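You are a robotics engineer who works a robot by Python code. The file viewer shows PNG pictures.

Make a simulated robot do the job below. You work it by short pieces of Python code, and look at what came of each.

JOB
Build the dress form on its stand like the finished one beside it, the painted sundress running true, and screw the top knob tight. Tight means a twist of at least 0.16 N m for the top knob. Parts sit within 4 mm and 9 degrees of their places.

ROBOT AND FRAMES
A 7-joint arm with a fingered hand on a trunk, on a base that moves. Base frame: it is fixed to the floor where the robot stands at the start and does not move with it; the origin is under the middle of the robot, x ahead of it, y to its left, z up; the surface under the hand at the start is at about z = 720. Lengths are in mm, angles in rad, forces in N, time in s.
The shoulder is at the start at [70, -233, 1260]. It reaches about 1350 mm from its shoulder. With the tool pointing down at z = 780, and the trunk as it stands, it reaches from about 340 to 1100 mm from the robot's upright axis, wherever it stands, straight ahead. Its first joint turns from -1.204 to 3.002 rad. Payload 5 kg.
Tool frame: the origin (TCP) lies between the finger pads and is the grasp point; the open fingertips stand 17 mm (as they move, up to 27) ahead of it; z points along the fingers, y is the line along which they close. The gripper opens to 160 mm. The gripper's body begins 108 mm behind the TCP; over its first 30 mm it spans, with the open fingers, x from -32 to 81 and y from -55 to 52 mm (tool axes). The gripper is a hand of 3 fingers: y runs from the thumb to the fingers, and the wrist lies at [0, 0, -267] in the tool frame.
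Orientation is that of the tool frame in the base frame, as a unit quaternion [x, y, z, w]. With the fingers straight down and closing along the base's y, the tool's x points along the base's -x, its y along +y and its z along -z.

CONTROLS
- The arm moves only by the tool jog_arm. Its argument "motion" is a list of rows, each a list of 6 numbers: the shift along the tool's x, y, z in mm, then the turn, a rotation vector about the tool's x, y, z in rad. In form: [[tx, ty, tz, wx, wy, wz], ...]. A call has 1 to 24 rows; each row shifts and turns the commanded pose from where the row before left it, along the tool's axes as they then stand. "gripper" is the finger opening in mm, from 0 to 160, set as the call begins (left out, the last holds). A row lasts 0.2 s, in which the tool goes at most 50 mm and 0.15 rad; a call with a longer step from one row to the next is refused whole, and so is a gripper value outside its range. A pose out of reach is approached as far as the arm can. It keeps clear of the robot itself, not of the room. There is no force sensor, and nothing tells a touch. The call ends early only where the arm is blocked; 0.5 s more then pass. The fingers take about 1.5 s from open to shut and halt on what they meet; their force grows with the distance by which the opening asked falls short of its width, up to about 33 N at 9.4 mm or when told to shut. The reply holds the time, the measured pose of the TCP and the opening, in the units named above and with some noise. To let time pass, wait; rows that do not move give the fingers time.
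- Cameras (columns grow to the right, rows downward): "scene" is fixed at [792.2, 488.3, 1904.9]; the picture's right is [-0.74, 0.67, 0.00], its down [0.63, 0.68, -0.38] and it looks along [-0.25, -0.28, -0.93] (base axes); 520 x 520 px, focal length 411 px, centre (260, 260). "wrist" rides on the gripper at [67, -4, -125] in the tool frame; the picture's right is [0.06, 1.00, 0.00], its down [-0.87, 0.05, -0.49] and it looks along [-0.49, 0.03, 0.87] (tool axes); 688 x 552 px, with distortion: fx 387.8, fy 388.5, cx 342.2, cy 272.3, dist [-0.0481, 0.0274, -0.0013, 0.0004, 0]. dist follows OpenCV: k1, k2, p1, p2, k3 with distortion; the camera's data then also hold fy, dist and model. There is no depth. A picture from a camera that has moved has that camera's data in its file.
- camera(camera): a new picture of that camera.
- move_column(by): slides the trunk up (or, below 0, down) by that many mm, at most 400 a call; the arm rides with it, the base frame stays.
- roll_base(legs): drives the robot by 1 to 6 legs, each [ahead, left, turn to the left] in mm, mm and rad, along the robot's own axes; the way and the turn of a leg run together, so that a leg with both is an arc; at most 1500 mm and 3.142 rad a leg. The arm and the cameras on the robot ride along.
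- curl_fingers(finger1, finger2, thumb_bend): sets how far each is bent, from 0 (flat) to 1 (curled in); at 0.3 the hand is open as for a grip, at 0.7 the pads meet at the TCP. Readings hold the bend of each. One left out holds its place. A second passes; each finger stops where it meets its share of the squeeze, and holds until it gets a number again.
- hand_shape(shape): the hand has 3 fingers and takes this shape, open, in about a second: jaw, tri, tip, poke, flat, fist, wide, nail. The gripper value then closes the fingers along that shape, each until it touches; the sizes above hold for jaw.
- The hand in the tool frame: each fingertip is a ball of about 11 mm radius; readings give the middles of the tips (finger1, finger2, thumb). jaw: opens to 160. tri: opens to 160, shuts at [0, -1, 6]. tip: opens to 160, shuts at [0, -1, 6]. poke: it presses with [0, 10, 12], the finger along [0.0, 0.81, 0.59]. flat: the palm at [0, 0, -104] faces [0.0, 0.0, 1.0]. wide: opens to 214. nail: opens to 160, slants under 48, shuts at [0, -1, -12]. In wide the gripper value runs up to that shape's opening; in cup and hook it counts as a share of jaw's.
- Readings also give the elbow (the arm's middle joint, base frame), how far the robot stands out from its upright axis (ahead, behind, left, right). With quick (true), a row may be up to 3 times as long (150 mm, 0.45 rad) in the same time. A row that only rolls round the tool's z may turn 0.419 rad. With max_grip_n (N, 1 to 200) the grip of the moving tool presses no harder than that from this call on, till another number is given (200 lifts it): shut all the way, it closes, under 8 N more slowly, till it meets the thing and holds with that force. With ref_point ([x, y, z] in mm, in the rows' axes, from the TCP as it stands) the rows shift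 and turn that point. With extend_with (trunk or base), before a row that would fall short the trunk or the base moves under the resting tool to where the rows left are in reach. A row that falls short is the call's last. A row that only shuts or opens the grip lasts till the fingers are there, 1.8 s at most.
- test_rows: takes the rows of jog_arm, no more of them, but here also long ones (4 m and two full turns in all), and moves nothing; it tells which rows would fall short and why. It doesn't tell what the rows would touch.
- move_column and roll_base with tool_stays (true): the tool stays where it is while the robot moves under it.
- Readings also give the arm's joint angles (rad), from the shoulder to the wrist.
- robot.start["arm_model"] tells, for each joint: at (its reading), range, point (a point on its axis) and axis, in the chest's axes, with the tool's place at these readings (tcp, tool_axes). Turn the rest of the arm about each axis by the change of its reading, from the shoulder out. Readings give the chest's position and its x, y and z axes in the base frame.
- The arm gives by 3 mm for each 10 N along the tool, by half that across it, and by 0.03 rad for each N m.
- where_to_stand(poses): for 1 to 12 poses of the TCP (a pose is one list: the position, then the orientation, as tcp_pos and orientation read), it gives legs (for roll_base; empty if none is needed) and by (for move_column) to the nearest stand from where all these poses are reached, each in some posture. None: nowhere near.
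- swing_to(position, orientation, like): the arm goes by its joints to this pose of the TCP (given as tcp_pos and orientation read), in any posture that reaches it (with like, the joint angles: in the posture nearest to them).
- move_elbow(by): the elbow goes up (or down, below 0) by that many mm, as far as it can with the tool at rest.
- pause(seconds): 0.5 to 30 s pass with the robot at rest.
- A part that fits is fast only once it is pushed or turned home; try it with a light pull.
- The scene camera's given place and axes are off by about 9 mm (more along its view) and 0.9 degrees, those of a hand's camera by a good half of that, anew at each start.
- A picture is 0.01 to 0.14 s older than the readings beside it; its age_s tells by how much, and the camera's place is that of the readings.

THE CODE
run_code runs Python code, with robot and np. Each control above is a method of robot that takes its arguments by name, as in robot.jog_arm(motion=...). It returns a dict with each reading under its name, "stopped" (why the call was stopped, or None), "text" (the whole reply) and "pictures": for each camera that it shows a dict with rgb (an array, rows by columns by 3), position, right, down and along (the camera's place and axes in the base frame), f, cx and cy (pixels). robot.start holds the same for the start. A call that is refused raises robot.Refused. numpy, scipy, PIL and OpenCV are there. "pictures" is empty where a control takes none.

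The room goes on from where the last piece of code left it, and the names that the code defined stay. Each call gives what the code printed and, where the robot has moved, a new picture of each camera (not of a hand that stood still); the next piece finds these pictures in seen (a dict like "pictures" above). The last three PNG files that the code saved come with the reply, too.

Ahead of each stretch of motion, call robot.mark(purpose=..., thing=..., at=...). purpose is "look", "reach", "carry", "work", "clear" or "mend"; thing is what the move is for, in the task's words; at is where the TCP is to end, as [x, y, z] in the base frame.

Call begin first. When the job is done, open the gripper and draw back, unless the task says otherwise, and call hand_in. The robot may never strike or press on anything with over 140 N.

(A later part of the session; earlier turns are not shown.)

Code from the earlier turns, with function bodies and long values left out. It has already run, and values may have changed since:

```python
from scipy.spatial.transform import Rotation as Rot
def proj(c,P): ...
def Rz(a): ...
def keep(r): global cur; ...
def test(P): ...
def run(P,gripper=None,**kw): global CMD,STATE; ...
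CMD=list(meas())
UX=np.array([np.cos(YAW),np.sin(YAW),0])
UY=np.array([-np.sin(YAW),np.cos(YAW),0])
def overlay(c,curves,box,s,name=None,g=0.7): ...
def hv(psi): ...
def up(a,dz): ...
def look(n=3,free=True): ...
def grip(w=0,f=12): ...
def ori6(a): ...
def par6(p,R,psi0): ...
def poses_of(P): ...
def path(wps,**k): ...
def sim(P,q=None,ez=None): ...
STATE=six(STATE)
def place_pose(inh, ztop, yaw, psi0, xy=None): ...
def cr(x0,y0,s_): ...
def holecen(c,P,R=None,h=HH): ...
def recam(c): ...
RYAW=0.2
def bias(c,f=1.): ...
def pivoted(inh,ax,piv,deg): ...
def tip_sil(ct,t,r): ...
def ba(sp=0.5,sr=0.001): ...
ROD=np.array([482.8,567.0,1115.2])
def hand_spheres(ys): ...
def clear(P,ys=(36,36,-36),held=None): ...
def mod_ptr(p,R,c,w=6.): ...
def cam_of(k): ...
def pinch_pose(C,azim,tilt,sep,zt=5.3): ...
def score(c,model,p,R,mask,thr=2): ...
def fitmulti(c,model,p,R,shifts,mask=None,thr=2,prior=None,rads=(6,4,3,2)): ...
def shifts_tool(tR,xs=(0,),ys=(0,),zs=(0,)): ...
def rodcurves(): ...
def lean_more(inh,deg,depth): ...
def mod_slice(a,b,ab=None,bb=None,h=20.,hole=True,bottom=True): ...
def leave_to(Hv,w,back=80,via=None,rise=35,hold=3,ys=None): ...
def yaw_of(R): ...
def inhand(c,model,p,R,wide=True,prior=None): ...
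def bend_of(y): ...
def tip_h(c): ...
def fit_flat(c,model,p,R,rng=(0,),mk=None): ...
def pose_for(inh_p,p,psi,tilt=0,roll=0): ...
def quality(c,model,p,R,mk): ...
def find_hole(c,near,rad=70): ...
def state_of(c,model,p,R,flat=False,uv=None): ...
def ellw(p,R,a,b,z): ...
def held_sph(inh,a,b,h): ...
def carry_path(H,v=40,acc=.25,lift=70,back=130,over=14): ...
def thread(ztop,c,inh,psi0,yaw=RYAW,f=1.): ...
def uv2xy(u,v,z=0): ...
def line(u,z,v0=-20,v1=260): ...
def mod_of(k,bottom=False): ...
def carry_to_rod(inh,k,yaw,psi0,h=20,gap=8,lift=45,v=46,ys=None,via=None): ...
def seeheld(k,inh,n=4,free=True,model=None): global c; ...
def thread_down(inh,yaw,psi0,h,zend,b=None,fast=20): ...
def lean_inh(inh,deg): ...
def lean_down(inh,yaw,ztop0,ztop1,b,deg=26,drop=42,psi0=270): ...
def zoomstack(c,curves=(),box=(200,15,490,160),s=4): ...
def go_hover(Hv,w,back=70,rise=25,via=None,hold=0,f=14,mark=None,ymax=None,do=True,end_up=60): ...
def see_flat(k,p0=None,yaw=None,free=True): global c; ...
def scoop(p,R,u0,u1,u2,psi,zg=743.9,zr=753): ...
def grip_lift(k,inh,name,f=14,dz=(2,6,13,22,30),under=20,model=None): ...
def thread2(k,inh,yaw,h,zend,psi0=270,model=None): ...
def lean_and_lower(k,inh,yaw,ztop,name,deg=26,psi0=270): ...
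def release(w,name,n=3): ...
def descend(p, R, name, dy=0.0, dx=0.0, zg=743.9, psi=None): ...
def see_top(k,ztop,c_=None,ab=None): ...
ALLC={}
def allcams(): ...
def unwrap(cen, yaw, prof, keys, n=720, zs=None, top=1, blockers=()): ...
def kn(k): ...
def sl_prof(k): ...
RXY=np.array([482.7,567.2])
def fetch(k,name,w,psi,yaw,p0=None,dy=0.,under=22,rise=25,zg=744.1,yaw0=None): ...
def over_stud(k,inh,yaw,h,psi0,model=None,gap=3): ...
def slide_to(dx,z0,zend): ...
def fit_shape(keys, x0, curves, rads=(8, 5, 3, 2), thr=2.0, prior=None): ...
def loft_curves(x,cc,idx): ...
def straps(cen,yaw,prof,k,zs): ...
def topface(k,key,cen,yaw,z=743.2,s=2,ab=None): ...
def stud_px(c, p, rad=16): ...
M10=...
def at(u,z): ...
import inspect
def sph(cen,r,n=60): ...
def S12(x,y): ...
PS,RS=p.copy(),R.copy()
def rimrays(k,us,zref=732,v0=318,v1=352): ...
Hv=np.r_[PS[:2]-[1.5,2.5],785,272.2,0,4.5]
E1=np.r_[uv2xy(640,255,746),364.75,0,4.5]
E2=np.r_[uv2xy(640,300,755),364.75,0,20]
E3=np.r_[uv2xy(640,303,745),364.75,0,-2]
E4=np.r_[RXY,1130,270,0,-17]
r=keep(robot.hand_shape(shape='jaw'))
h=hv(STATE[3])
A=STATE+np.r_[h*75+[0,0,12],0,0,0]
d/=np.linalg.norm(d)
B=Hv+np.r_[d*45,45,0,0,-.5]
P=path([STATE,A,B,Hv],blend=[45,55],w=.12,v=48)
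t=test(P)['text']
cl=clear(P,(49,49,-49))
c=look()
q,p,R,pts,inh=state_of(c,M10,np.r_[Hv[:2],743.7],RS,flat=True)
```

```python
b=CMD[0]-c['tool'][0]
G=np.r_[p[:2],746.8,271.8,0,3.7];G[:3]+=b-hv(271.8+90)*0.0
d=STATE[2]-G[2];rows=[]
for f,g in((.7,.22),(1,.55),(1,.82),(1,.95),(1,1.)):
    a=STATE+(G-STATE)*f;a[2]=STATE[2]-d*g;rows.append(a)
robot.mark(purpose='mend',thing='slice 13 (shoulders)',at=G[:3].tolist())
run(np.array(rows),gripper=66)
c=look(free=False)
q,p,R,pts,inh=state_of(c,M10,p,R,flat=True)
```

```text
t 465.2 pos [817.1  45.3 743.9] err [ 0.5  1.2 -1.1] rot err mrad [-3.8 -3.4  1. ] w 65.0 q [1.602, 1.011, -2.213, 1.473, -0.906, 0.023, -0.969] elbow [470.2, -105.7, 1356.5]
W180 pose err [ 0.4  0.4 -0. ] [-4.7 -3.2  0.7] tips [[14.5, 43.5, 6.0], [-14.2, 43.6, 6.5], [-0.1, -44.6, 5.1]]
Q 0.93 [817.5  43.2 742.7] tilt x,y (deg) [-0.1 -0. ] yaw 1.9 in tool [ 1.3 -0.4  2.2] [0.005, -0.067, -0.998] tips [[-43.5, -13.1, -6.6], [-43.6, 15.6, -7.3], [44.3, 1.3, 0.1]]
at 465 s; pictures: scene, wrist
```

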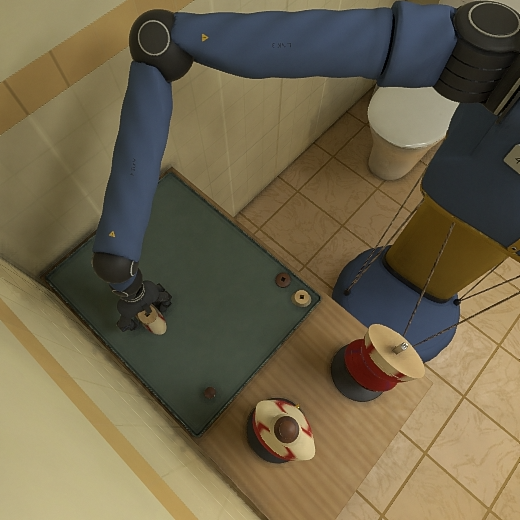

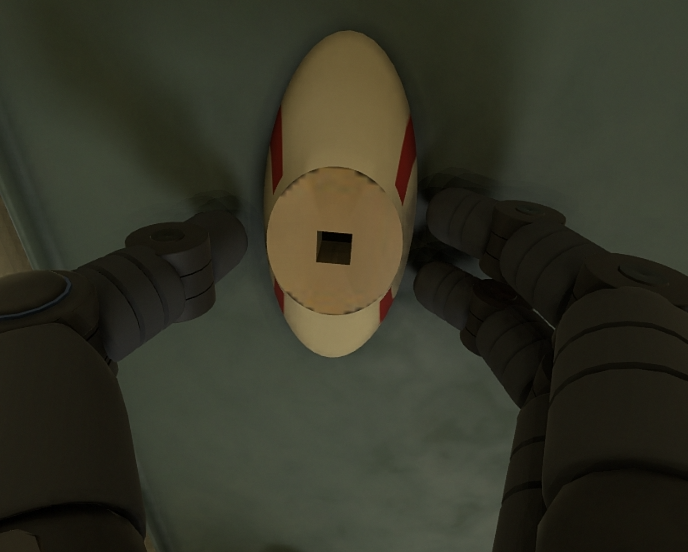

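```python
grip(36,8)
E1=np.r_[uv2xy(640,257,STATE[2]+.8),364.75,0,3.7]
P=path([STATE,E1],v=30,w=.125,acc=.25)
P[:,2]=STATE[2]+.8
t=test(P)['text'];cl=clear(P,(36,36,-36));print(len(P),t[:60],cl)
assert 'every row' in t
robot.mark(purpose='mend',thing='slice 13 (shoulders)',at=E1[:3].tolist())
run(P)
q,p,R,pts,INH=seeheld('10',inh,free=False,model=M10)
tp,tR=c['tool'];print('tips in slice',[(R.T@(tp+tR@np.array(t)-p)).round(1).tolist() for t in cur['fingertips']],'u,v',p@UX,p@UY)
```

```text
t 466.3 w 49.1 tips [[14.8, 35.2, 6.3], [-14.9, 34.8, 6.1], [0.3, -34.7, 3.9]] bend [0.58, 0.58, 0.58] None
16 every row is in reach
fingertips at the last pose, as now be {'rod': (213.6, 15), 'stack': (150.6, 15), 'model': (117.5, 14), 'back': (93.5, 0), 'right': (260.0, 0), 'floor': (1.8, 0)}
t 469.9 pos [614.6 312.2 747. ] err [-0.  -0.7  1.2] rot err mrad [-0.5 -0.7  1.1] w 48.3 q [1.522, 0.887, -2.143, 1.991, -0.958, -0.243, -2.053] elbow [519.0, -54.5, 1334.7]
W181 pose err [-0.6 -0.8  2. ] [-1.4 -0.1  1. ] tips [[14.1, 34.6, 6.1], [-15.1, 34.2, 6.1], [0.4, -35.4, 5.0]]
Q 0.94 rel rod [ 133.1 -254.5 -370.4] top 744.8 tilt x,y (deg) [ 0.1 -1.2] yaw 95.6 in tool [ 1.9 -0.1  3. ] slip [0.6 0.3 0.7] [ 1.4  0.3 -0.7] w 48.3
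tips in slice [[-34.7, -11.7, -4.6], [-33.9, 17.4, -4.6], [35.4, 1.0, -0.6]] u,v 641.256203045249 256.5510518248119
at 470 s; pictures: scene, wrist
```

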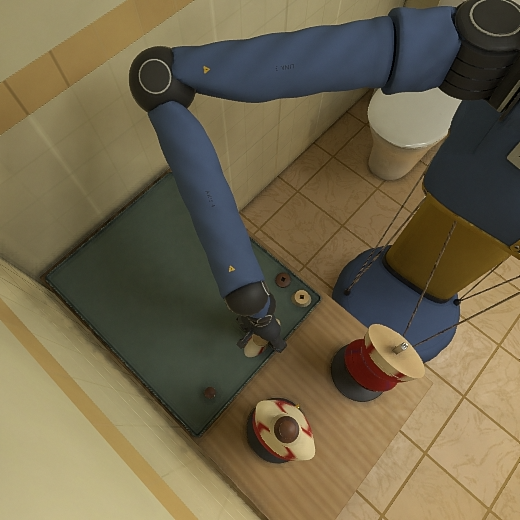

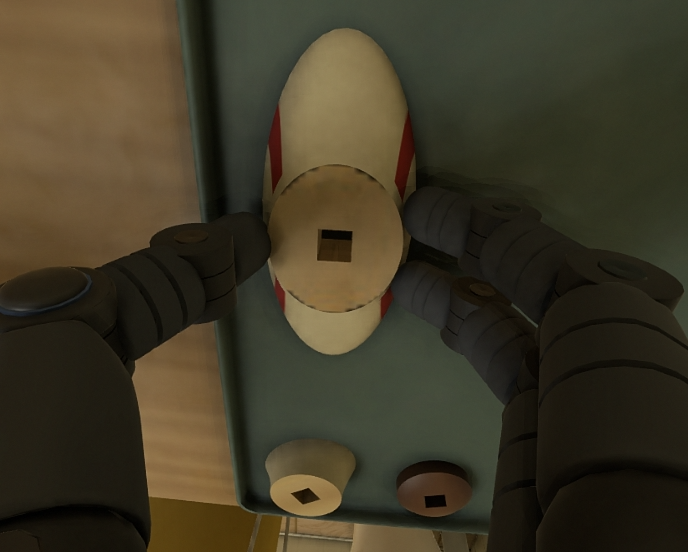

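```python
allcams()
o=rimrays('W181',np.arange(500,720,10),zref=733,v0=296,v1=322);print(o.round(1).tolist())
def line(v,z,u0=470,u1=720): return np.array([uv2xy(u,v-.006*(u-640),z) for u in np.linspace(u0,u1,40)])
overlay(c,[(line(311.5,733),(255,0,0)),(line(308,733),(0,255,0)),(line(308,723.7),(0,0,255))],(120,0,340,230),5,'z1.png',g=.5)
print(R.round(3),p,tp)
```

```text
[[500.0, 311.9], [510.0, 312.1], [520.0, 311.9], [530.0, 311.8], [540.0, 311.8], [550.0, 311.7], [560.0, 311.8], [570.0, 311.6], [660.0, 311.4], [670.0, 311.4], [680.0, 311.3], [690.0, 311.3], [700.0, 311.2], [710.0, 311.1]]
[[-0.1 -1.   0. ]
 [ 1.  -0.1 -0. ]
 [ 0.  -0.   1. ]] [615.9 312.5 744.8] [614.1 312.1 747.7]
at 470 s; pictures: z1.png
```

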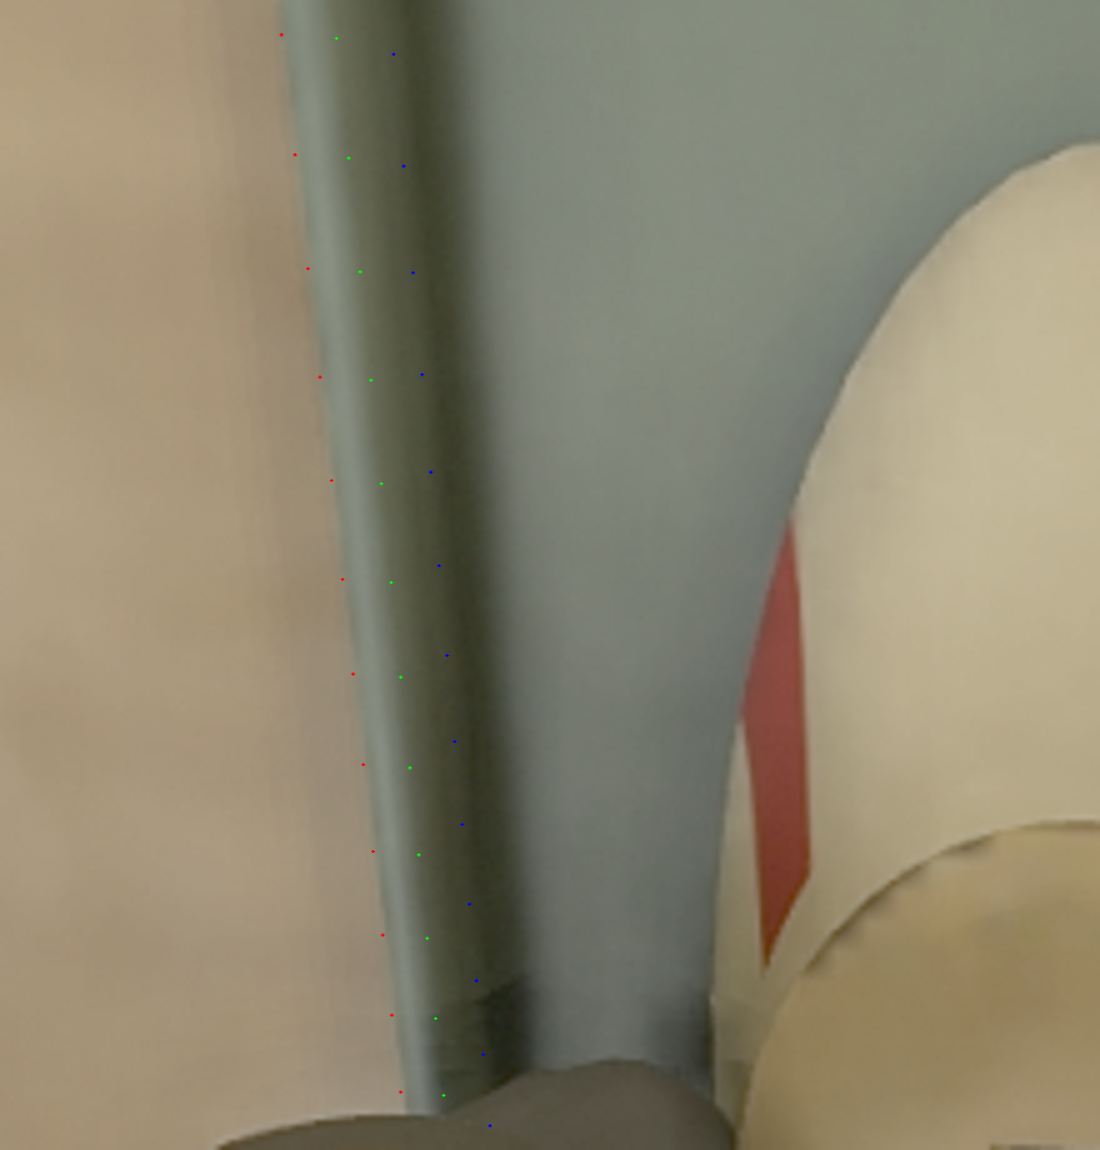

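```python
Lp=p+R@np.array([-31,0,-20.]);print('low edge',Lp@UY,Lp[2])
ax=hv(4.75);av=hv(94.75)
adv_tot=272.7-Lp@UY
tl=np.array([2.2,4.5,8,11.5,14.3,16.2,17.2,17.5,17.5,17.5])-1.2;ad=np.array([0,1,3.5,8,15,24,33,41,45.5,47])/47*adv_tot
Lc=Lp+(CMD[0]-tp)
rows=[]
for t_,a_ in zip(tl,ad):
    Q_=Rot.from_rotvec(ax*np.radians(t_)).as_matrix()@Rz(np.radians(-.85*t_/tl[-1]))
    rows.append(par6(Lc+Q_@(CMD[0]-Lc)+av*a_+[0,0,.4*t_/tl[-1]],Q_@CMD[1],364))
P=np.array(rows);print(P.round(1))
for a in P[[0,3,-1]]: print([(a[:3]+ori6(a)@np.array(t)-(CMD[0]-tp))[2].round(1) for t in cur['fingertips']])
t=test(P)['text'];print(t[:50],clear(P,(36,36,-36)));assert 'every row' in t
robot.mark(purpose='mend',thing='slice 13 (shoulders)',at=P[-1,:3].tolist())
run(P)
q,p,R,pts,INH=seeheld('10',INH,free=False,model=M10)
tp,tR=c['tool'];print('tips in slice',[(R.T@(tp+tR@np.array(t)-p)).round(1).tolist() for t in cur['fingertips']])
for e in(-31,31): L_=p+R@np.array([e,0,-20.]);print('edge',L_@UY,L_[2])
```

```text
low edge 225.9911413021901 724.1009110674112
[[614.7 312.5 746.3 364.7   0.    4.7]
 [614.7 312.5 747.5 364.6   0.    7. ]
 [614.8 313.4 749.3 364.4   0.   10.5]
 [614.6 316.1 751.  364.2   0.1  14. ]
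 [614.3 321.7 752.3 364.    0.2  16.8]
 [613.6 329.6 753.2 363.9   0.2  18.7]
 [613.  338.  753.6 363.9   0.2  19.7]
 [612.3 345.7 753.7 363.8   0.3  20. ]
 [612.  350.2 753.7 363.8   0.3  20. ]
 [611.8 351.7 753.7 363.8   0.3  20. ]]
[np.float64(739.3), np.float64(739.4), np.float64(746.2)]
[np.float64(738.7), np.float64(738.8), np.float64(756.7)]
[np.float64(738.0), np.float64(738.3), np.float64(763.1)]
every row is in reach
fingertips at the last pose, {'rod': (195.3, 9), 'stack': (132.3, 9), 'model': (103.5, 9), 'back': (246.6, 7), 'right': (514.1, 5), 'floor': (0.1, 6)}
t 472.1 pos [611.4 351.1 755. ] err [-0.4 -0.6  1.3] rot err mrad [-2.8 -0.7  3.1] w 48.3 q [1.452, 0.997, -2.084, 1.979, -0.735, -0.098, -2.201] elbow [476.4, -102.5, 1321.7]
W182 pose err [-0.4 -1.   1.1] [-3.  -1.   2.8] tips [[14.1, 34.6, 6.1], [-15.1, 34.2, 6.1], [0.4, -35.4, 5.0]]
Q 0.92 rel rod [ 130.4 -214.9 -363.3] top 751.9 tilt x,y (deg) [  0.7 -17.1] yaw 94.6 in tool [ 1.9 -0.2  3.2] slip [-0.  -0.1  0.2] [-0.1  0.7  0.1] w 48.3
tips in slice [[-34.8, -11.8, -4.5], [-34.1, 17.4, -4.2], [35.2, 1.1, -0.3]]
edge 272.5398021015134 723.5722912359437
edge 331.7141050124407 742.0720844463459
at 472 s; pictures: scene, wrist
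```

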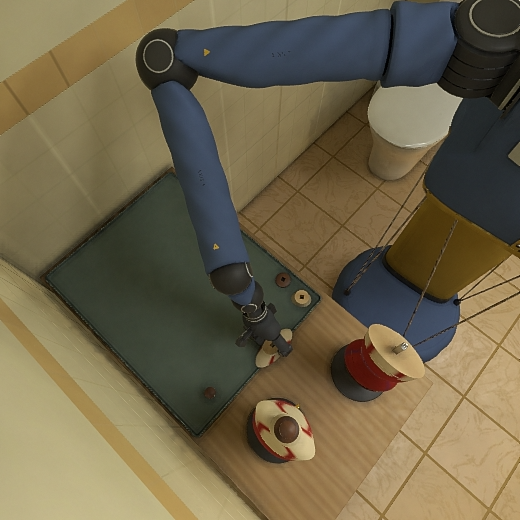

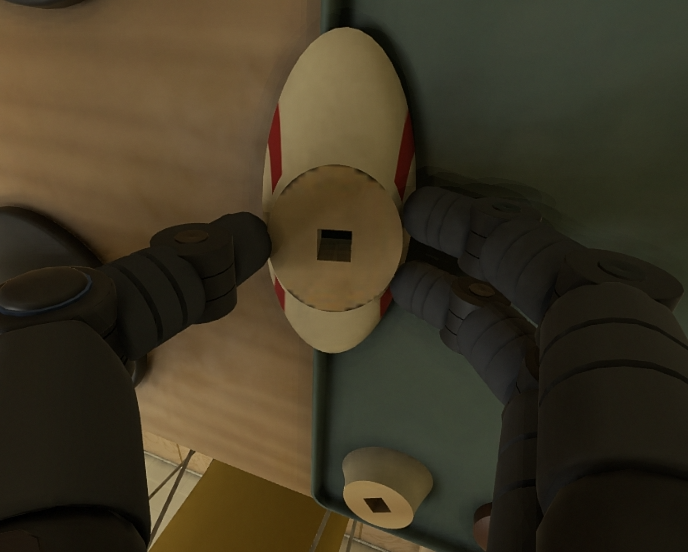

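```python
b=CMD[0]-tp;u0=p@UX
rows=[]
for r_,v_,z_ in((19.6,295.6,756.2),(17.5,297,757.5),(12,299.5,754.3),(6,301.7,749.6),(1.5,302.7,746.2),(-.5,302.9,744.7)):
    f=(20-r_)/20.5
    rows.append(np.r_[uv2xy(tp@UX+(u0-1-tp@UX)*f,v_,z_)+b,STATE[3]+(364.6-STATE[3])*f,STATE[4]*(1-f),r_])
P=np.array(rows);t=test(P)['text'];assert 'every row' in t
robot.mark(purpose='mend',thing='slice 13 (shoulders)',at=P[-1,:3].tolist())
run(P,gripper=70)
c=look(n=4,free=False)
q,p,R,pts,inh=state_of(c,M10,p+av*.8+[0,0,-1],Rot.from_rotvec(ax*np.radians(-2)).as_matrix()@R)
tp,tR=c['tool']
for e in(-31,31): L_=p+R@np.array([e,0,-20.]);print('edge',L_@UY,L_[2])
print('tips v,z',[((tp+tR@np.array(t))@UY,(tp+tR@np.array(t))[2]) for t in cur['fingertips']])
```

```text
t 473.7 pos [612.9 358.7 744.1] err [ 0.9 -1.   0.5] rot err mrad [ 4.8 -1.5  1.8] w 70.0 q [1.497, 0.763, -2.121, 1.977, -1.033, -0.284, -1.922] elbow [557.0, 2.2, 1326.8]
W183 pose err [ 0.1 -0.5  0.9] [ 4.2 -0.8  2.4] tips [[14.9, 44.9, 6.1], [-14.6, 45.0, 6.0], [-0.1, -47.5, 4.9]]
Q 0.95 [613.4 354.3 752.2] tilt x,y (deg) [  1.4 -16.3] yaw 94.7 in tool [ 0.9  5.1 -7.7] [0.003, 0.29, -0.957] tips [[-42.1, -14.0, -1.6], [-42.1, 15.5, -1.6], [46.7, 0.9, -27.3]]
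edge 274.3213862304412 724.1461544408944
edge 333.7413517249586 741.8415031993604
tips v,z [(np.float64(258.38912975387984), np.float64(738.5723816996564)), (np.float64(258.4766977800964), np.float64(738.6383947120445)), (np.float64(350.88699862432514), np.float64(739.32448884428))]
at 474 s; pictures: scene, wrist
```

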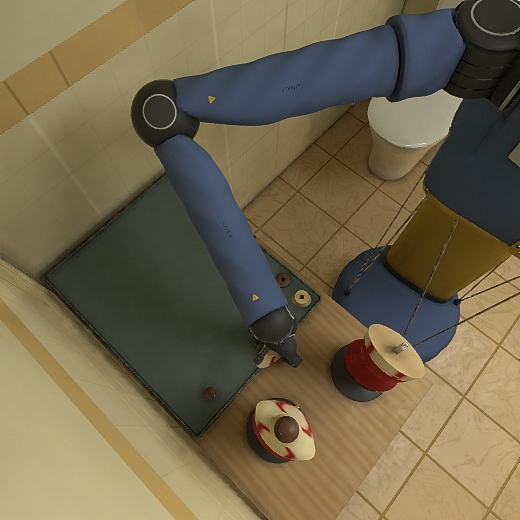

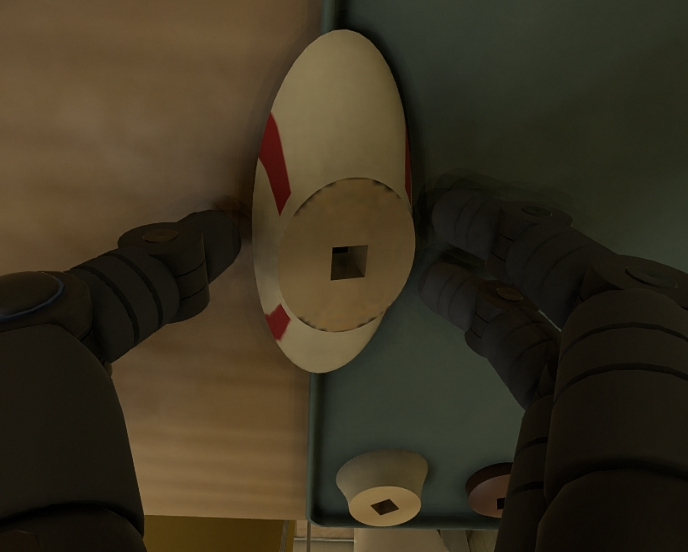

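```python
robot.mark(purpose='reach',thing='slice 13 (shoulders)',at=up(STATE,1.2)[:3].tolist())
run(np.array([up(STATE,1.2)]*3),gripper=36,max_grip_n=14)
q,p,R,pts,I1=seeheld('10',inh,free=False,model=M10)
def tipsrel():
    tp,tR=c['tool'];e=p+R@np.array([31,0,-20.]);print('edge in tool',(tR.T@(e-tp)).round(1),'tips',cur['fingertips'])
tipsrel()
```

```text
t 474.7 pos [611.4 360.  744.7] err [-0.6  0.3 -0.1] rot err mrad [ 2.8 -1.5  3.8] w 42.6 q [1.499, 0.761, -2.121, 1.977, -1.035, -0.283, -1.92] elbow [557.4, 1.9, 1329.7]
W184 pose err [ 0.2 -0.1  0.5] [ 2.4 -1.2  3.2] tips [[15.3, 29.9, 4.6], [-15.8, 29.7, 5.0], [-0.6, -26.8, 1.6]]
Q 0.95 [613.7 352.9 760.3] tilt x,y (deg) [  3.4 -42.4] yaw 94.9 in tool [  1.    6.9 -15. ] [-0.001, 0.747, -0.664] tips [[-30.0, -14.3, 4.1], [-30.1, 16.8, 3.8], [10.0, 1.6, -36.2]]
Q 0.95 rel rod [ 130.9 -214.1 -354.9] top 760.3 tilt x,y (deg) [  3.4 -42.4] yaw 94.9 in tool [  1.    6.9 -15. ] slip [ 0.1  1.8 -7.3] [31.5  0.3 -0. ] w 42.6
edge in tool [  0.9 -28.6 -24.9] tips [[15.3, 29.9, 4.6], [-15.8, 29.7, 5.0], [-0.6, -26.8, 1.6]]
at 475 s; pictures: scene, wrist
```

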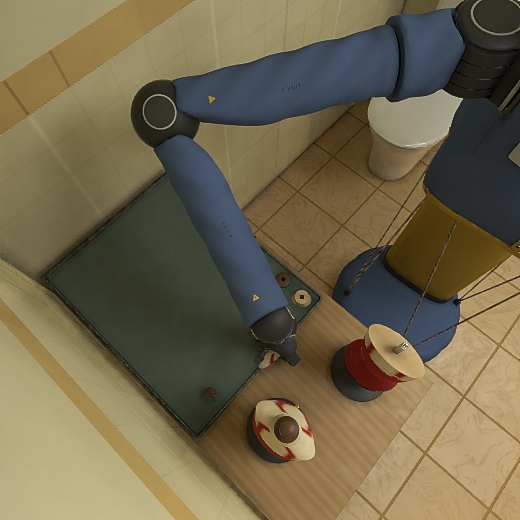

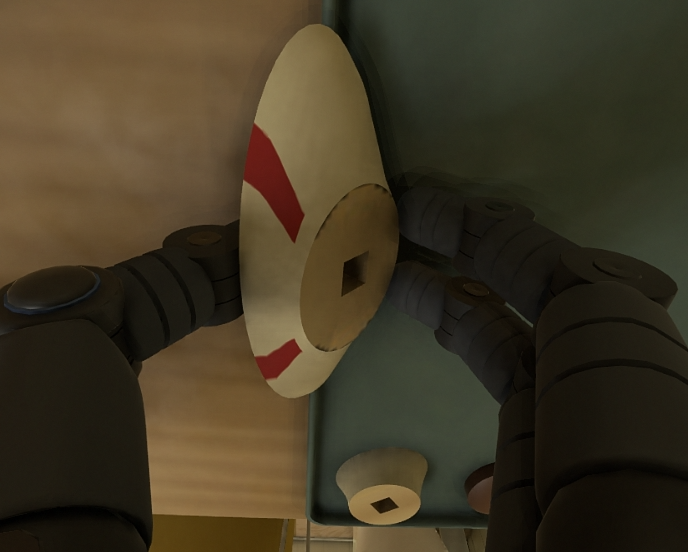

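```python
G=STATE+[0,0,1.4,0,0,2.9]
robot.mark(purpose='mend',thing='slice 13 (shoulders)',at=G[:3].tolist())
run(np.array([STATE,STATE,(STATE+G)/2,G]),gripper=68)
c=look(n=4,free=True)
q,p,R,pts,inh=state_of(c,M10,np.array([613.4,354.3,752.2]),Rot.from_rotvec(ax*np.radians(16.3)).as_matrix()@Rz(np.radians(94.7)))
tp,tR=c['tool']
for e in(-31,31): L_=p+R@np.array([e,0,-20.]);print('edge',L_@UY,L_[2])
print('tips v,z',[(round((tp+tR@np.array(t))@UY,1),round((tp+tR@np.array(t))[2],1)) for t in cur['fingertips']])
tipsrel()
```

```text
t 476.9 pos [611.8 359.4 746.4] err [-0.2 -0.3  0.2] rot err mrad [ 0.3 -3.7  1.7] w 67.9 q [1.494, 0.796, -2.112, 1.984, -0.997, -0.269, -1.96] elbow [544.2, -14.0, 1327.6]
W185 pose err [-0.3 -0.2  1. ] [ 0.  -2.8  2.5] tips [[15.9, 44.5, 6.1], [-14.9, 44.4, 6.2], [0.3, -45.7, 5.1]]
Q 0.97 [612.8 349.4 750.8] tilt x,y (deg) [  1.1 -14. ] yaw 95.8 in tool [ 0.3 10.  -4.1] [0.002, 0.204, -0.979] tips [[-36.1, -15.0, -2.9], [-35.4, 15.8, -3.1], [52.7, -1.0, -20.4]]
edge 268.35990843191485 723.8542014056073
edge 328.4682287462078 739.0310877684439
tips v,z [(np.float64(259.4), np.float64(739.3)), (np.float64(259.7), np.float64(739.1)), (np.float64(349.6), np.float64(744.0))]
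edge in tool [ -0.3 -24.4   9.1] tips [[15.9, 44.5, 6.1], [-14.9, 44.4, 6.2], [0.3, -45.7, 5.1]]
at 477 s; pictures: scene, wrist
```

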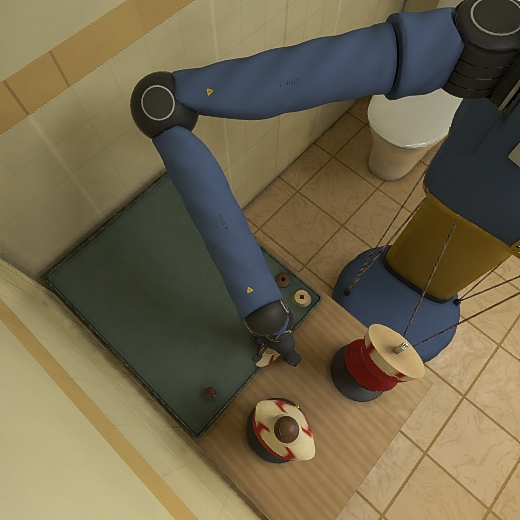

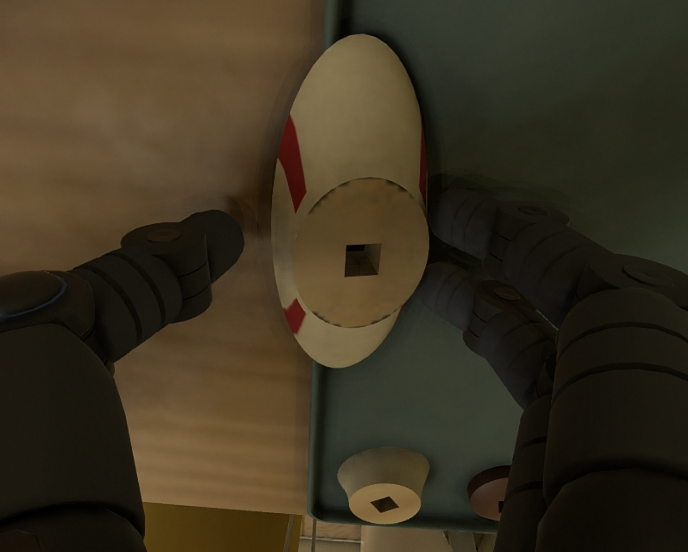

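```python
G=STATE+np.r_[-av*4.3+[0,0,-1.7],1.0,0,-2.0]
robot.mark(purpose='reach',thing='slice 13 (shoulders)',at=G[:3].tolist())
run(np.array([STATE+(G-STATE)*.6,G]))
c=look(n=4,free=True)
q,p,R,pts,inh=state_of(c,M10,p,R)
tp,tR=c['tool']
for e in(-31,31): L_=p+R@np.array([e,0,-20.]);print('edge',L_@UY,L_[2])
print('tips v,z',[(round((tp+tR@np.array(t))@UY,1),round((tp+tR@np.array(t))[2],1)) for t in cur['fingertips']])
tipsrel()
cv=[(sph(tp+tR@np.array(t),11),(0,255,0)) for t in cur['fingertips']]+[(pts,(255,0,0))]
overlay(c,cv,(150,130,530,380),3,'z1.png',g=0.45);
```

```text
t 477.8 pos [612.9 354.6 745.9] err [ 0.5 -0.8  1.4] rot err mrad [-0.9 -2.4 -1.7] w 67.9 q [1.492, 0.775, -2.126, 1.974, -1.014, -0.286, -1.957] elbow [552.7, -2.0, 1331.5]
W186 pose err [-0.  -0.7  1.6] [-1.9 -3.4 -1.3] tips [[15.9, 44.5, 6.1], [-14.9, 44.4, 6.2], [0.3, -45.7, 5.1]]
Q 0.96 [613.3 349.3 751.2] tilt x,y (deg) [  1.2 -13.9] yaw 95.8 in tool [ 0.5  5.5 -5.2] [0.001, 0.239, -0.971] tips [[-40.6, -15.3, -1.6], [-40.4, 15.5, -1.7], [47.2, -0.0, -22.2]]
edge 268.24281420111754 724.1999905392553
edge 328.36319322703537 739.3330741326644
tips v,z [(np.float64(254.6), np.float64(739.7)), (np.float64(254.5), np.float64(739.5)), (np.float64(344.7), np.float64(741.1))]
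edge in tool [  0.3 -29.4   6.8] tips [[15.9, 44.5, 6.1], [-14.9, 44.4, 6.2], [0.3, -45.7, 5.1]]
at 478 s; pictures: scene, wrist, z1.png
```

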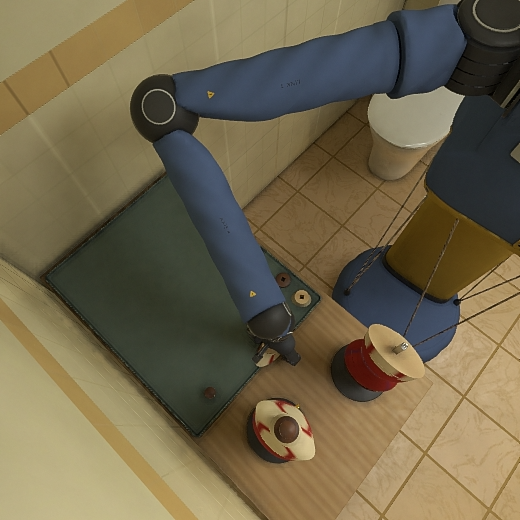

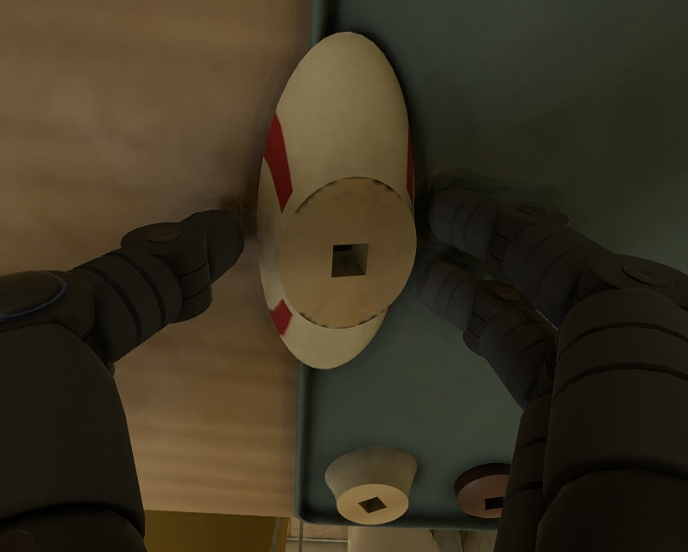

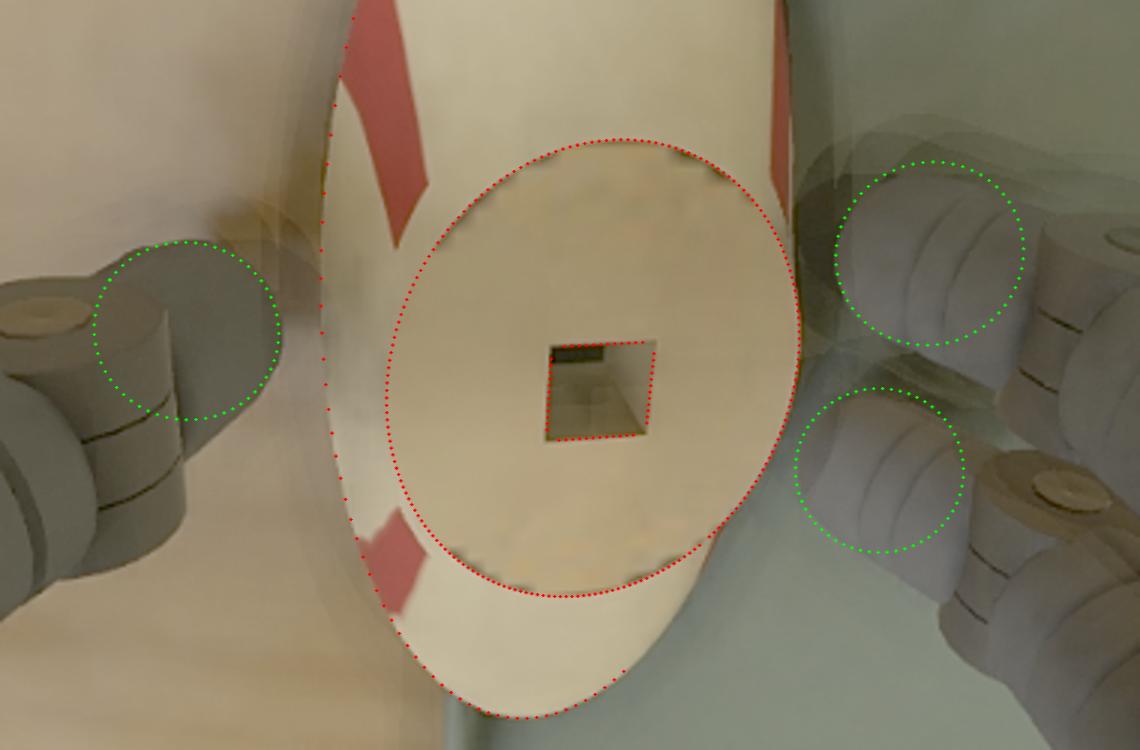

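```python
grip(48,12)
q,p,R,pts,I1=seeheld('10',inh,free=False,model=M10);tipsrel()
```

```text
t 479.0 w 53.0 tips [[14.9, 37.5, 6.2], [-15.2, 36.8, 6.0], [0.2, -38.6, 4.4]] bend [0.57, 0.57, 0.57] None
W187 pose err [-0.3 -1.3  1.7] [-1.9 -3.5 -1.5] tips [[14.9, 37.5, 6.2], [-15.2, 36.8, 6.0], [0.2, -38.6, 4.4]]
Q 0.96 rel rod [ 130.  -218.3 -363.8] top 751.4 tilt x,y (deg) [  1.4 -14.2] yaw 95.3 in tool [ 0.3  5.5 -5.2] slip [-0.2  0.  -0.1] [ 0.3 -0.3  0.4] w 53.0
edge in tool [  0.3 -29.5   6.6] tips [[14.9, 37.5, 6.2], [-15.2, 36.8, 6.0], [0.2, -38.6, 4.4]]
at 479 s; pictures: scene, wrist
```

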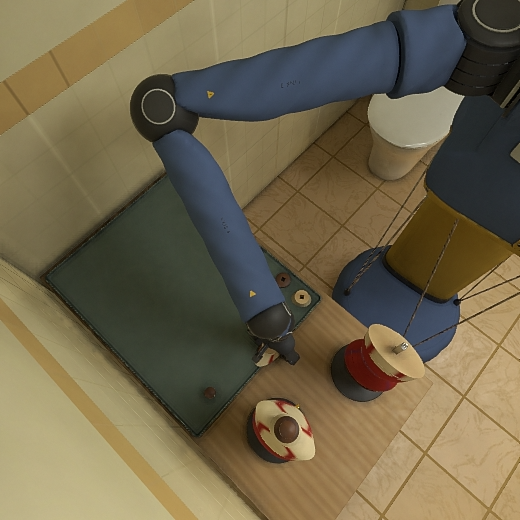

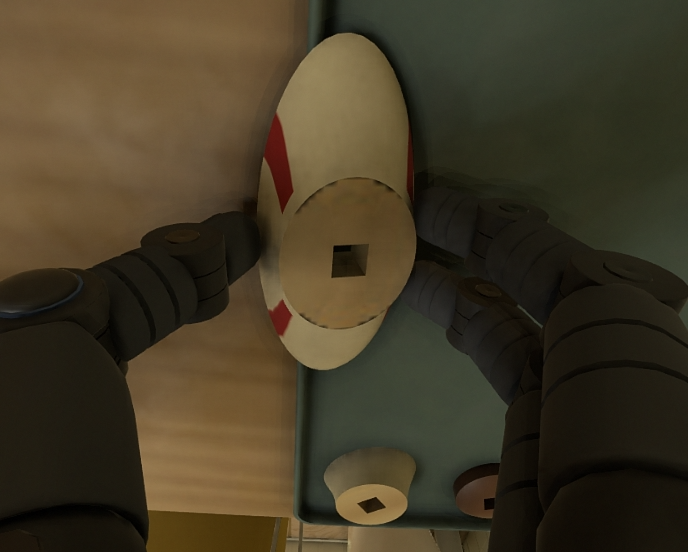

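```python
robot.mark(purpose='carry',thing='slice 13 (shoulders)',at=up(STATE,32)[:3].tolist())
run(np.array([up(STATE,d) for d in (2,8,20,32)]))
q,p,R,pts,INH=seeheld('10',I1,free=False,model=M10);tipsrel()
```

```text
t 480.4 pos [612.5 353.8 777.1] err [ 0.1 -1.6  0.6] rot err mrad [-0.8 -4.4 -1.7] w 53.1 q [1.532, 0.794, -2.108, 2.016, -1.058, -0.265, -1.929] elbow [549.8, -12.9, 1348.6]
W188 pose err [-0.5 -1.5  1.2] [-0.5 -4.3 -1.1] tips [[14.9, 37.5, 6.2], [-15.2, 36.8, 6.0], [0.2, -38.6, 4.4]]
Q 0.94 rel rod [ 129.9 -218.3 -332.3] top 782.9 tilt x,y (deg) [  1.8 -14. ] yaw 95.3 in tool [ 0.4  5.3 -5.3] slip [ 0.1 -0.2 -0.1] [-0.2 -0.4  0. ] w 53.1
edge in tool [  0.4 -29.6   6.6] tips [[14.9, 37.5, 6.2], [-15.2, 36.8, 6.0], [0.2, -38.6, 4.4]]
at 480 s; pictures: scene, wrist
```

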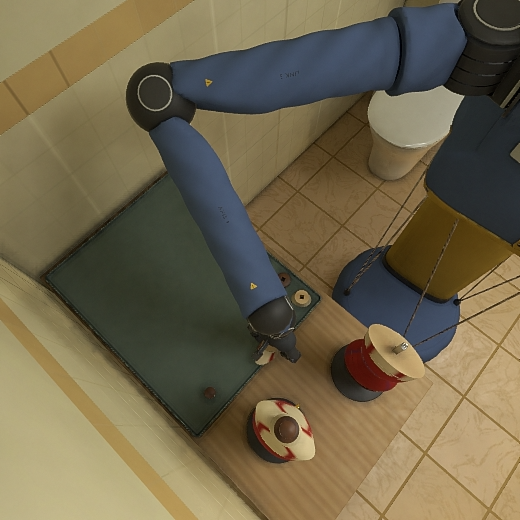

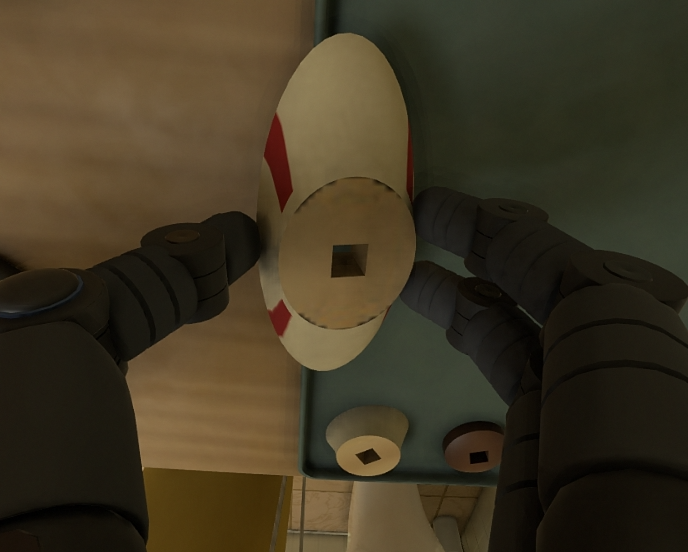

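```python
H=place_pose(INH,ROD[2]+20+8,RYAW,270);print(H)
Wa=STATE+(H-STATE)*np.array([0,0,0,.55,.55,.55]);Wa[:3]=[585,290,830]
Wb=H.copy();Wb[:3]=[H[0]+35,H[1]-150,H[2]+12];Wb[3:]=H[3:]+(STATE-H)[3:]*.08
P=path([STATE,Wa,Wb,H],v=42,w=.135,acc=.3,blend=[100,110],v_end=.22)
y=[t[1] for t in cur['fingertips']];cl=clear(P,y,held_sph(INH,70,31,20));t=test(P)['text'];print(len(P),cl,t[:200]);print(P.round())
```

```text
[ 486.7  567.4 1136.7  270.4   -0.7  -13.9]
21 {'rod': (8.9, 20), 'stack': (45.8, 13), 'model': (77.3, 0), 'back': (246.8, 0), 'right': (560.8, 6), 'floor': (35.1, 0)} every row is in reach
fingertips at the last pose, as now bent (base frame): [[448.0, 552.0, 1140.0], [448.0, 582.0, 1140.0], [522.0, 568.0, 1123.0]]
[[ 611.  353.  779.  363.   -0.    0.]
 [ 609.  347.  783.  359.   -0.   -1.]
 [ 605.  339.  790.  352.   -0.   -2.]
 [ 601.  329.  798.  345.   -0.   -3.]
 [ 598.  320.  805.  337.   -0.   -4.]
 [ 594.  311.  813.  330.   -0.   -5.]
 [ 589.  305.  826.  322.   -0.   -6.]
 [ 583.  305.  849.  315.   -0.   -7.]
 [ 574.  313.  885.  308.   -0.   -8.]
 [ 567.  327.  923.  303.   -0.   -9.]
 [ 559.  342.  960.  299.   -0.  -10.]
 [ 552.  357.  997.  295.   -0.  -10.]
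 [ 544.  372. 1034.  291.   -1.  -11.]
 [ 537.  388. 1071.  287.   -1.  -11.]
 [ 528.  411. 1103.  282.   -1.  -12.]
 [ 518.  443. 1126.  279.   -1.  -13.]
 [ 508.  480. 1139.  275.   -1.  -13.]
 [ 499.  515. 1141.  273.   -1.  -14.]
 [ 493.  541. 1139.  272.   -1.  -14.]
 [ 489.  559. 1137.  271.   -1.  -14.]
 [ 487.  567. 1137.  270.   -1.  -14.]]
at 480 s; pictures: scene, wrist
```

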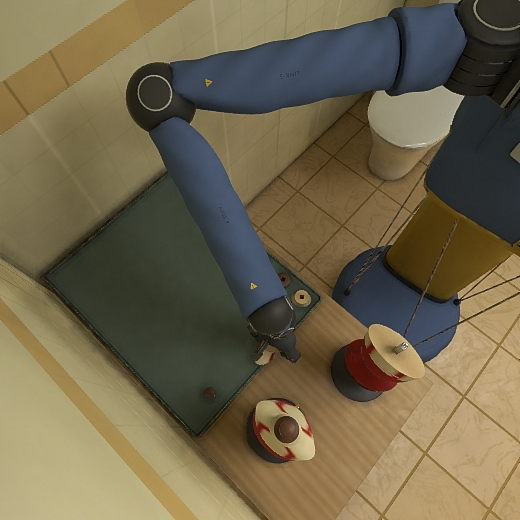

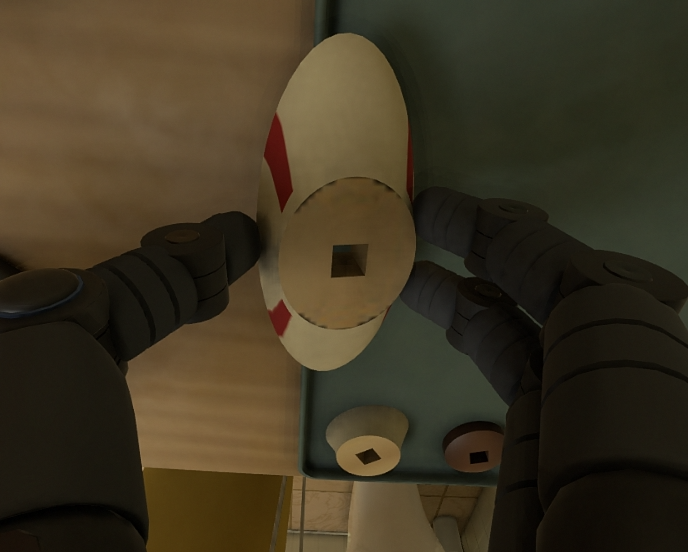

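```python
robot.mark(purpose='carry',thing='slice 13 (shoulders)',at=H[:3].tolist())
run(P)
q,p,R,pts,INH2=seeheld('10',INH,model=M10);tipsrel()
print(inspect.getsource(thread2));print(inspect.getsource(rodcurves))
```

```text
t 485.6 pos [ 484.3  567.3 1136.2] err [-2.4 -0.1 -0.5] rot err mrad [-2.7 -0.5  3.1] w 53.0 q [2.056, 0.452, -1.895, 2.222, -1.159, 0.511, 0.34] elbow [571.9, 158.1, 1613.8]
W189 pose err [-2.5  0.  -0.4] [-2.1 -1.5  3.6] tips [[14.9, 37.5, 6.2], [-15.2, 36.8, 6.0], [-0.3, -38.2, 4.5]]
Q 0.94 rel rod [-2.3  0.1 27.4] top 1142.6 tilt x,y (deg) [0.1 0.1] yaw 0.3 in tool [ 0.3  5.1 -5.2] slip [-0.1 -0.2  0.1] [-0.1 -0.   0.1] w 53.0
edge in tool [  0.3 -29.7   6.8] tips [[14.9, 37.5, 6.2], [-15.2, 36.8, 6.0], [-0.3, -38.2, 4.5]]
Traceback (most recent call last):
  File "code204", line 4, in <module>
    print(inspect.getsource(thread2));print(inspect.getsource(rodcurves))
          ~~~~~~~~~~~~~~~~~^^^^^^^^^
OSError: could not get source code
at 486 s; pictures: scene, wrist
```

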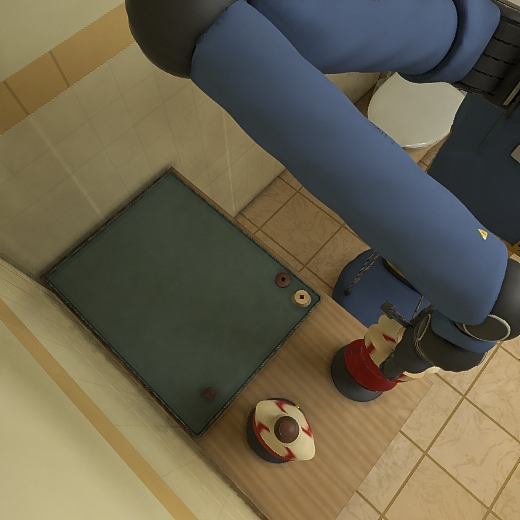

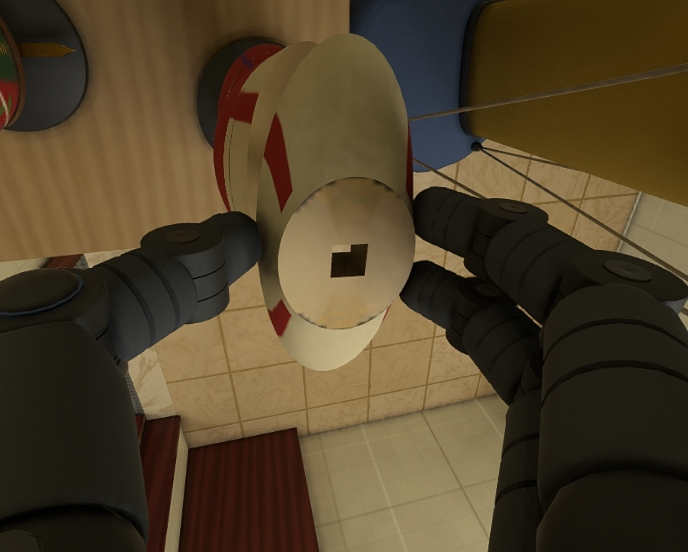

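```python
INH=INH2
robot.mark(purpose='carry',thing='slice 13 (shoulders)',at=[486.5,567.3,1116])
q,p,R,pts,INH2=over_stud('10',INH,RYAW,20,270,model=M10)
u=proj(c,p)[0].astype(int)
overlay(c,rodcurves()+[(pts,(255,0,0))],(u[0]-40,u[1]-40,u[0]+40,u[1]+40),11,'z1.png',g=.6);
```

```text
t 487.0 pos [ 487.5  567.5 1116.5] err [-0.7  0.1  0.4] rot err mrad [-1.2  0.5  1.8] w 53.0 q [2.026, 0.447, -1.911, 2.217, -1.154, 0.475, 0.333] elbow [578.6, 160.1, 1601.8]
W190 pose err [-0.5 -0.4  0.4] [-1.   0.1  1.8] tips [[14.9, 37.5, 6.2], [-15.2, 36.8, 6.0], [-0.3, -38.2, 4.5]]
Q 0.94 rel rod [ 1.1 -0.2  7.6] top 1122.8 tilt x,y (deg) [0.  0.1] yaw 0.3 in tool [ 0.3  5.2 -5.2] slip [ 0.  0. -0.] [0. 0. 0.] w 53.0
at 487 s; pictures: scene, wrist, z1.png
```

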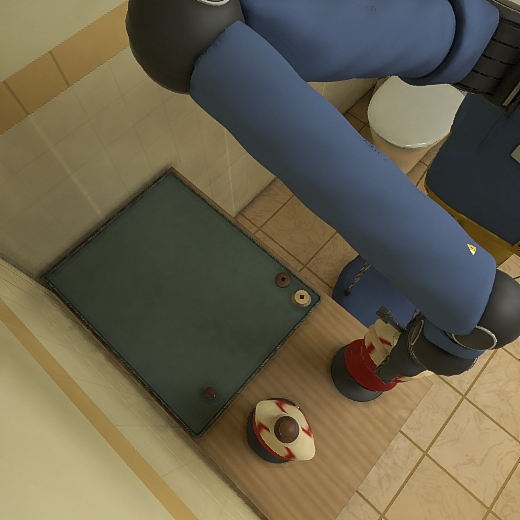

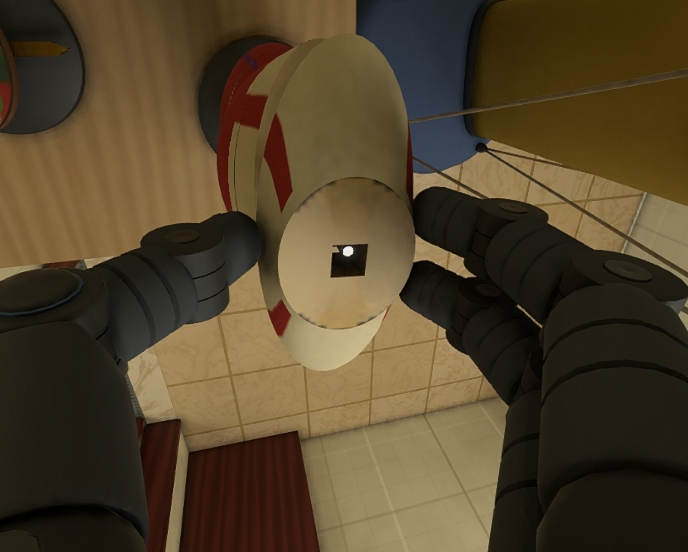

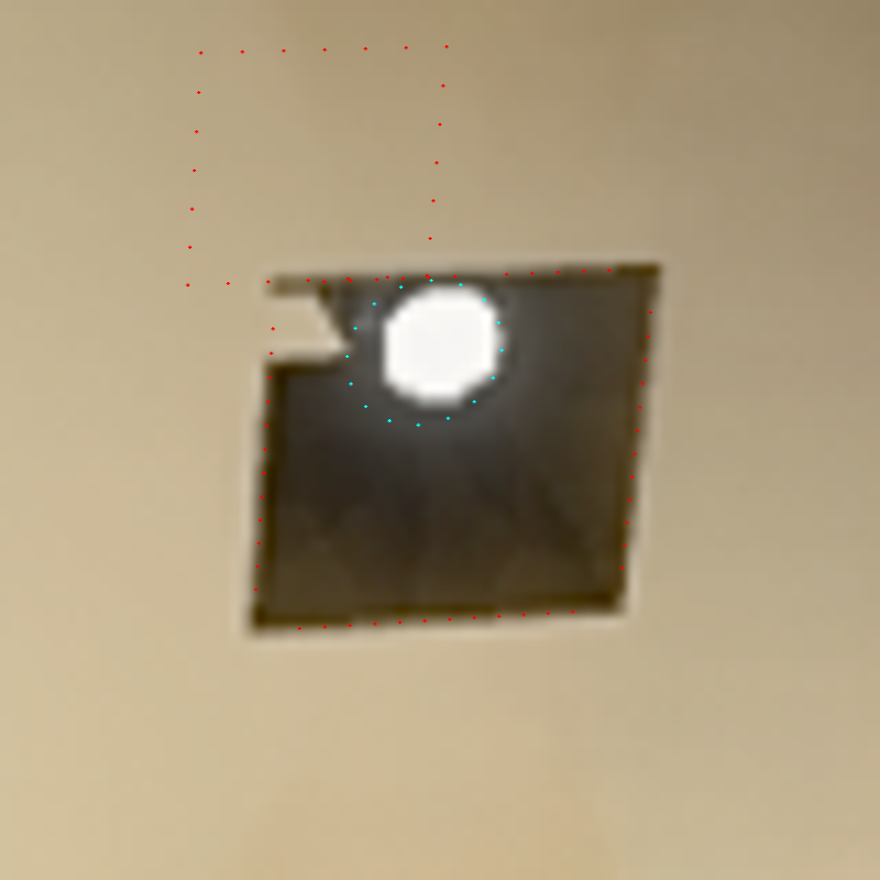

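```python
robot.mark(purpose='carry',thing='slice 13 (shoulders)',at=(STATE[:3]+[-1.7,-.1,1079-p[2]]).tolist())
slide_to([-1.7,-.1],p[2],1079.)
q,p,R,pts,INH3=seeheld('10',INH2,free=False,model=M10)
```

```text
t 489.2 pos [ 486.6  567.1 1072. ] err [ 0.1 -0.2 -0.3] rot err mrad [-1.2  0.5  1.8] w 53.2 q [1.97, 0.435, -1.95, 2.217, -1.131, 0.398, 0.33] elbow [593.9, 170.1, 1574.7]
W191 pose err [ 0.1 -0.6 -0. ] [-0.1  0.2  0.8] tips [[14.9, 37.5, 6.2], [-15.2, 36.8, 6.0], [-0.3, -38.2, 4.5]]
Q 0.82 rel rod [ -0.1  -0.5 -36.7] top 1078.5 tilt x,y (deg) [-0.  -0.1] yaw 0.2 in tool [ 0.2  5.2 -5.2] slip [-0.1  0.   0. ] [ 0.  -0.1  0. ] w 53.2
at 489 s; pictures: scene, wrist
```

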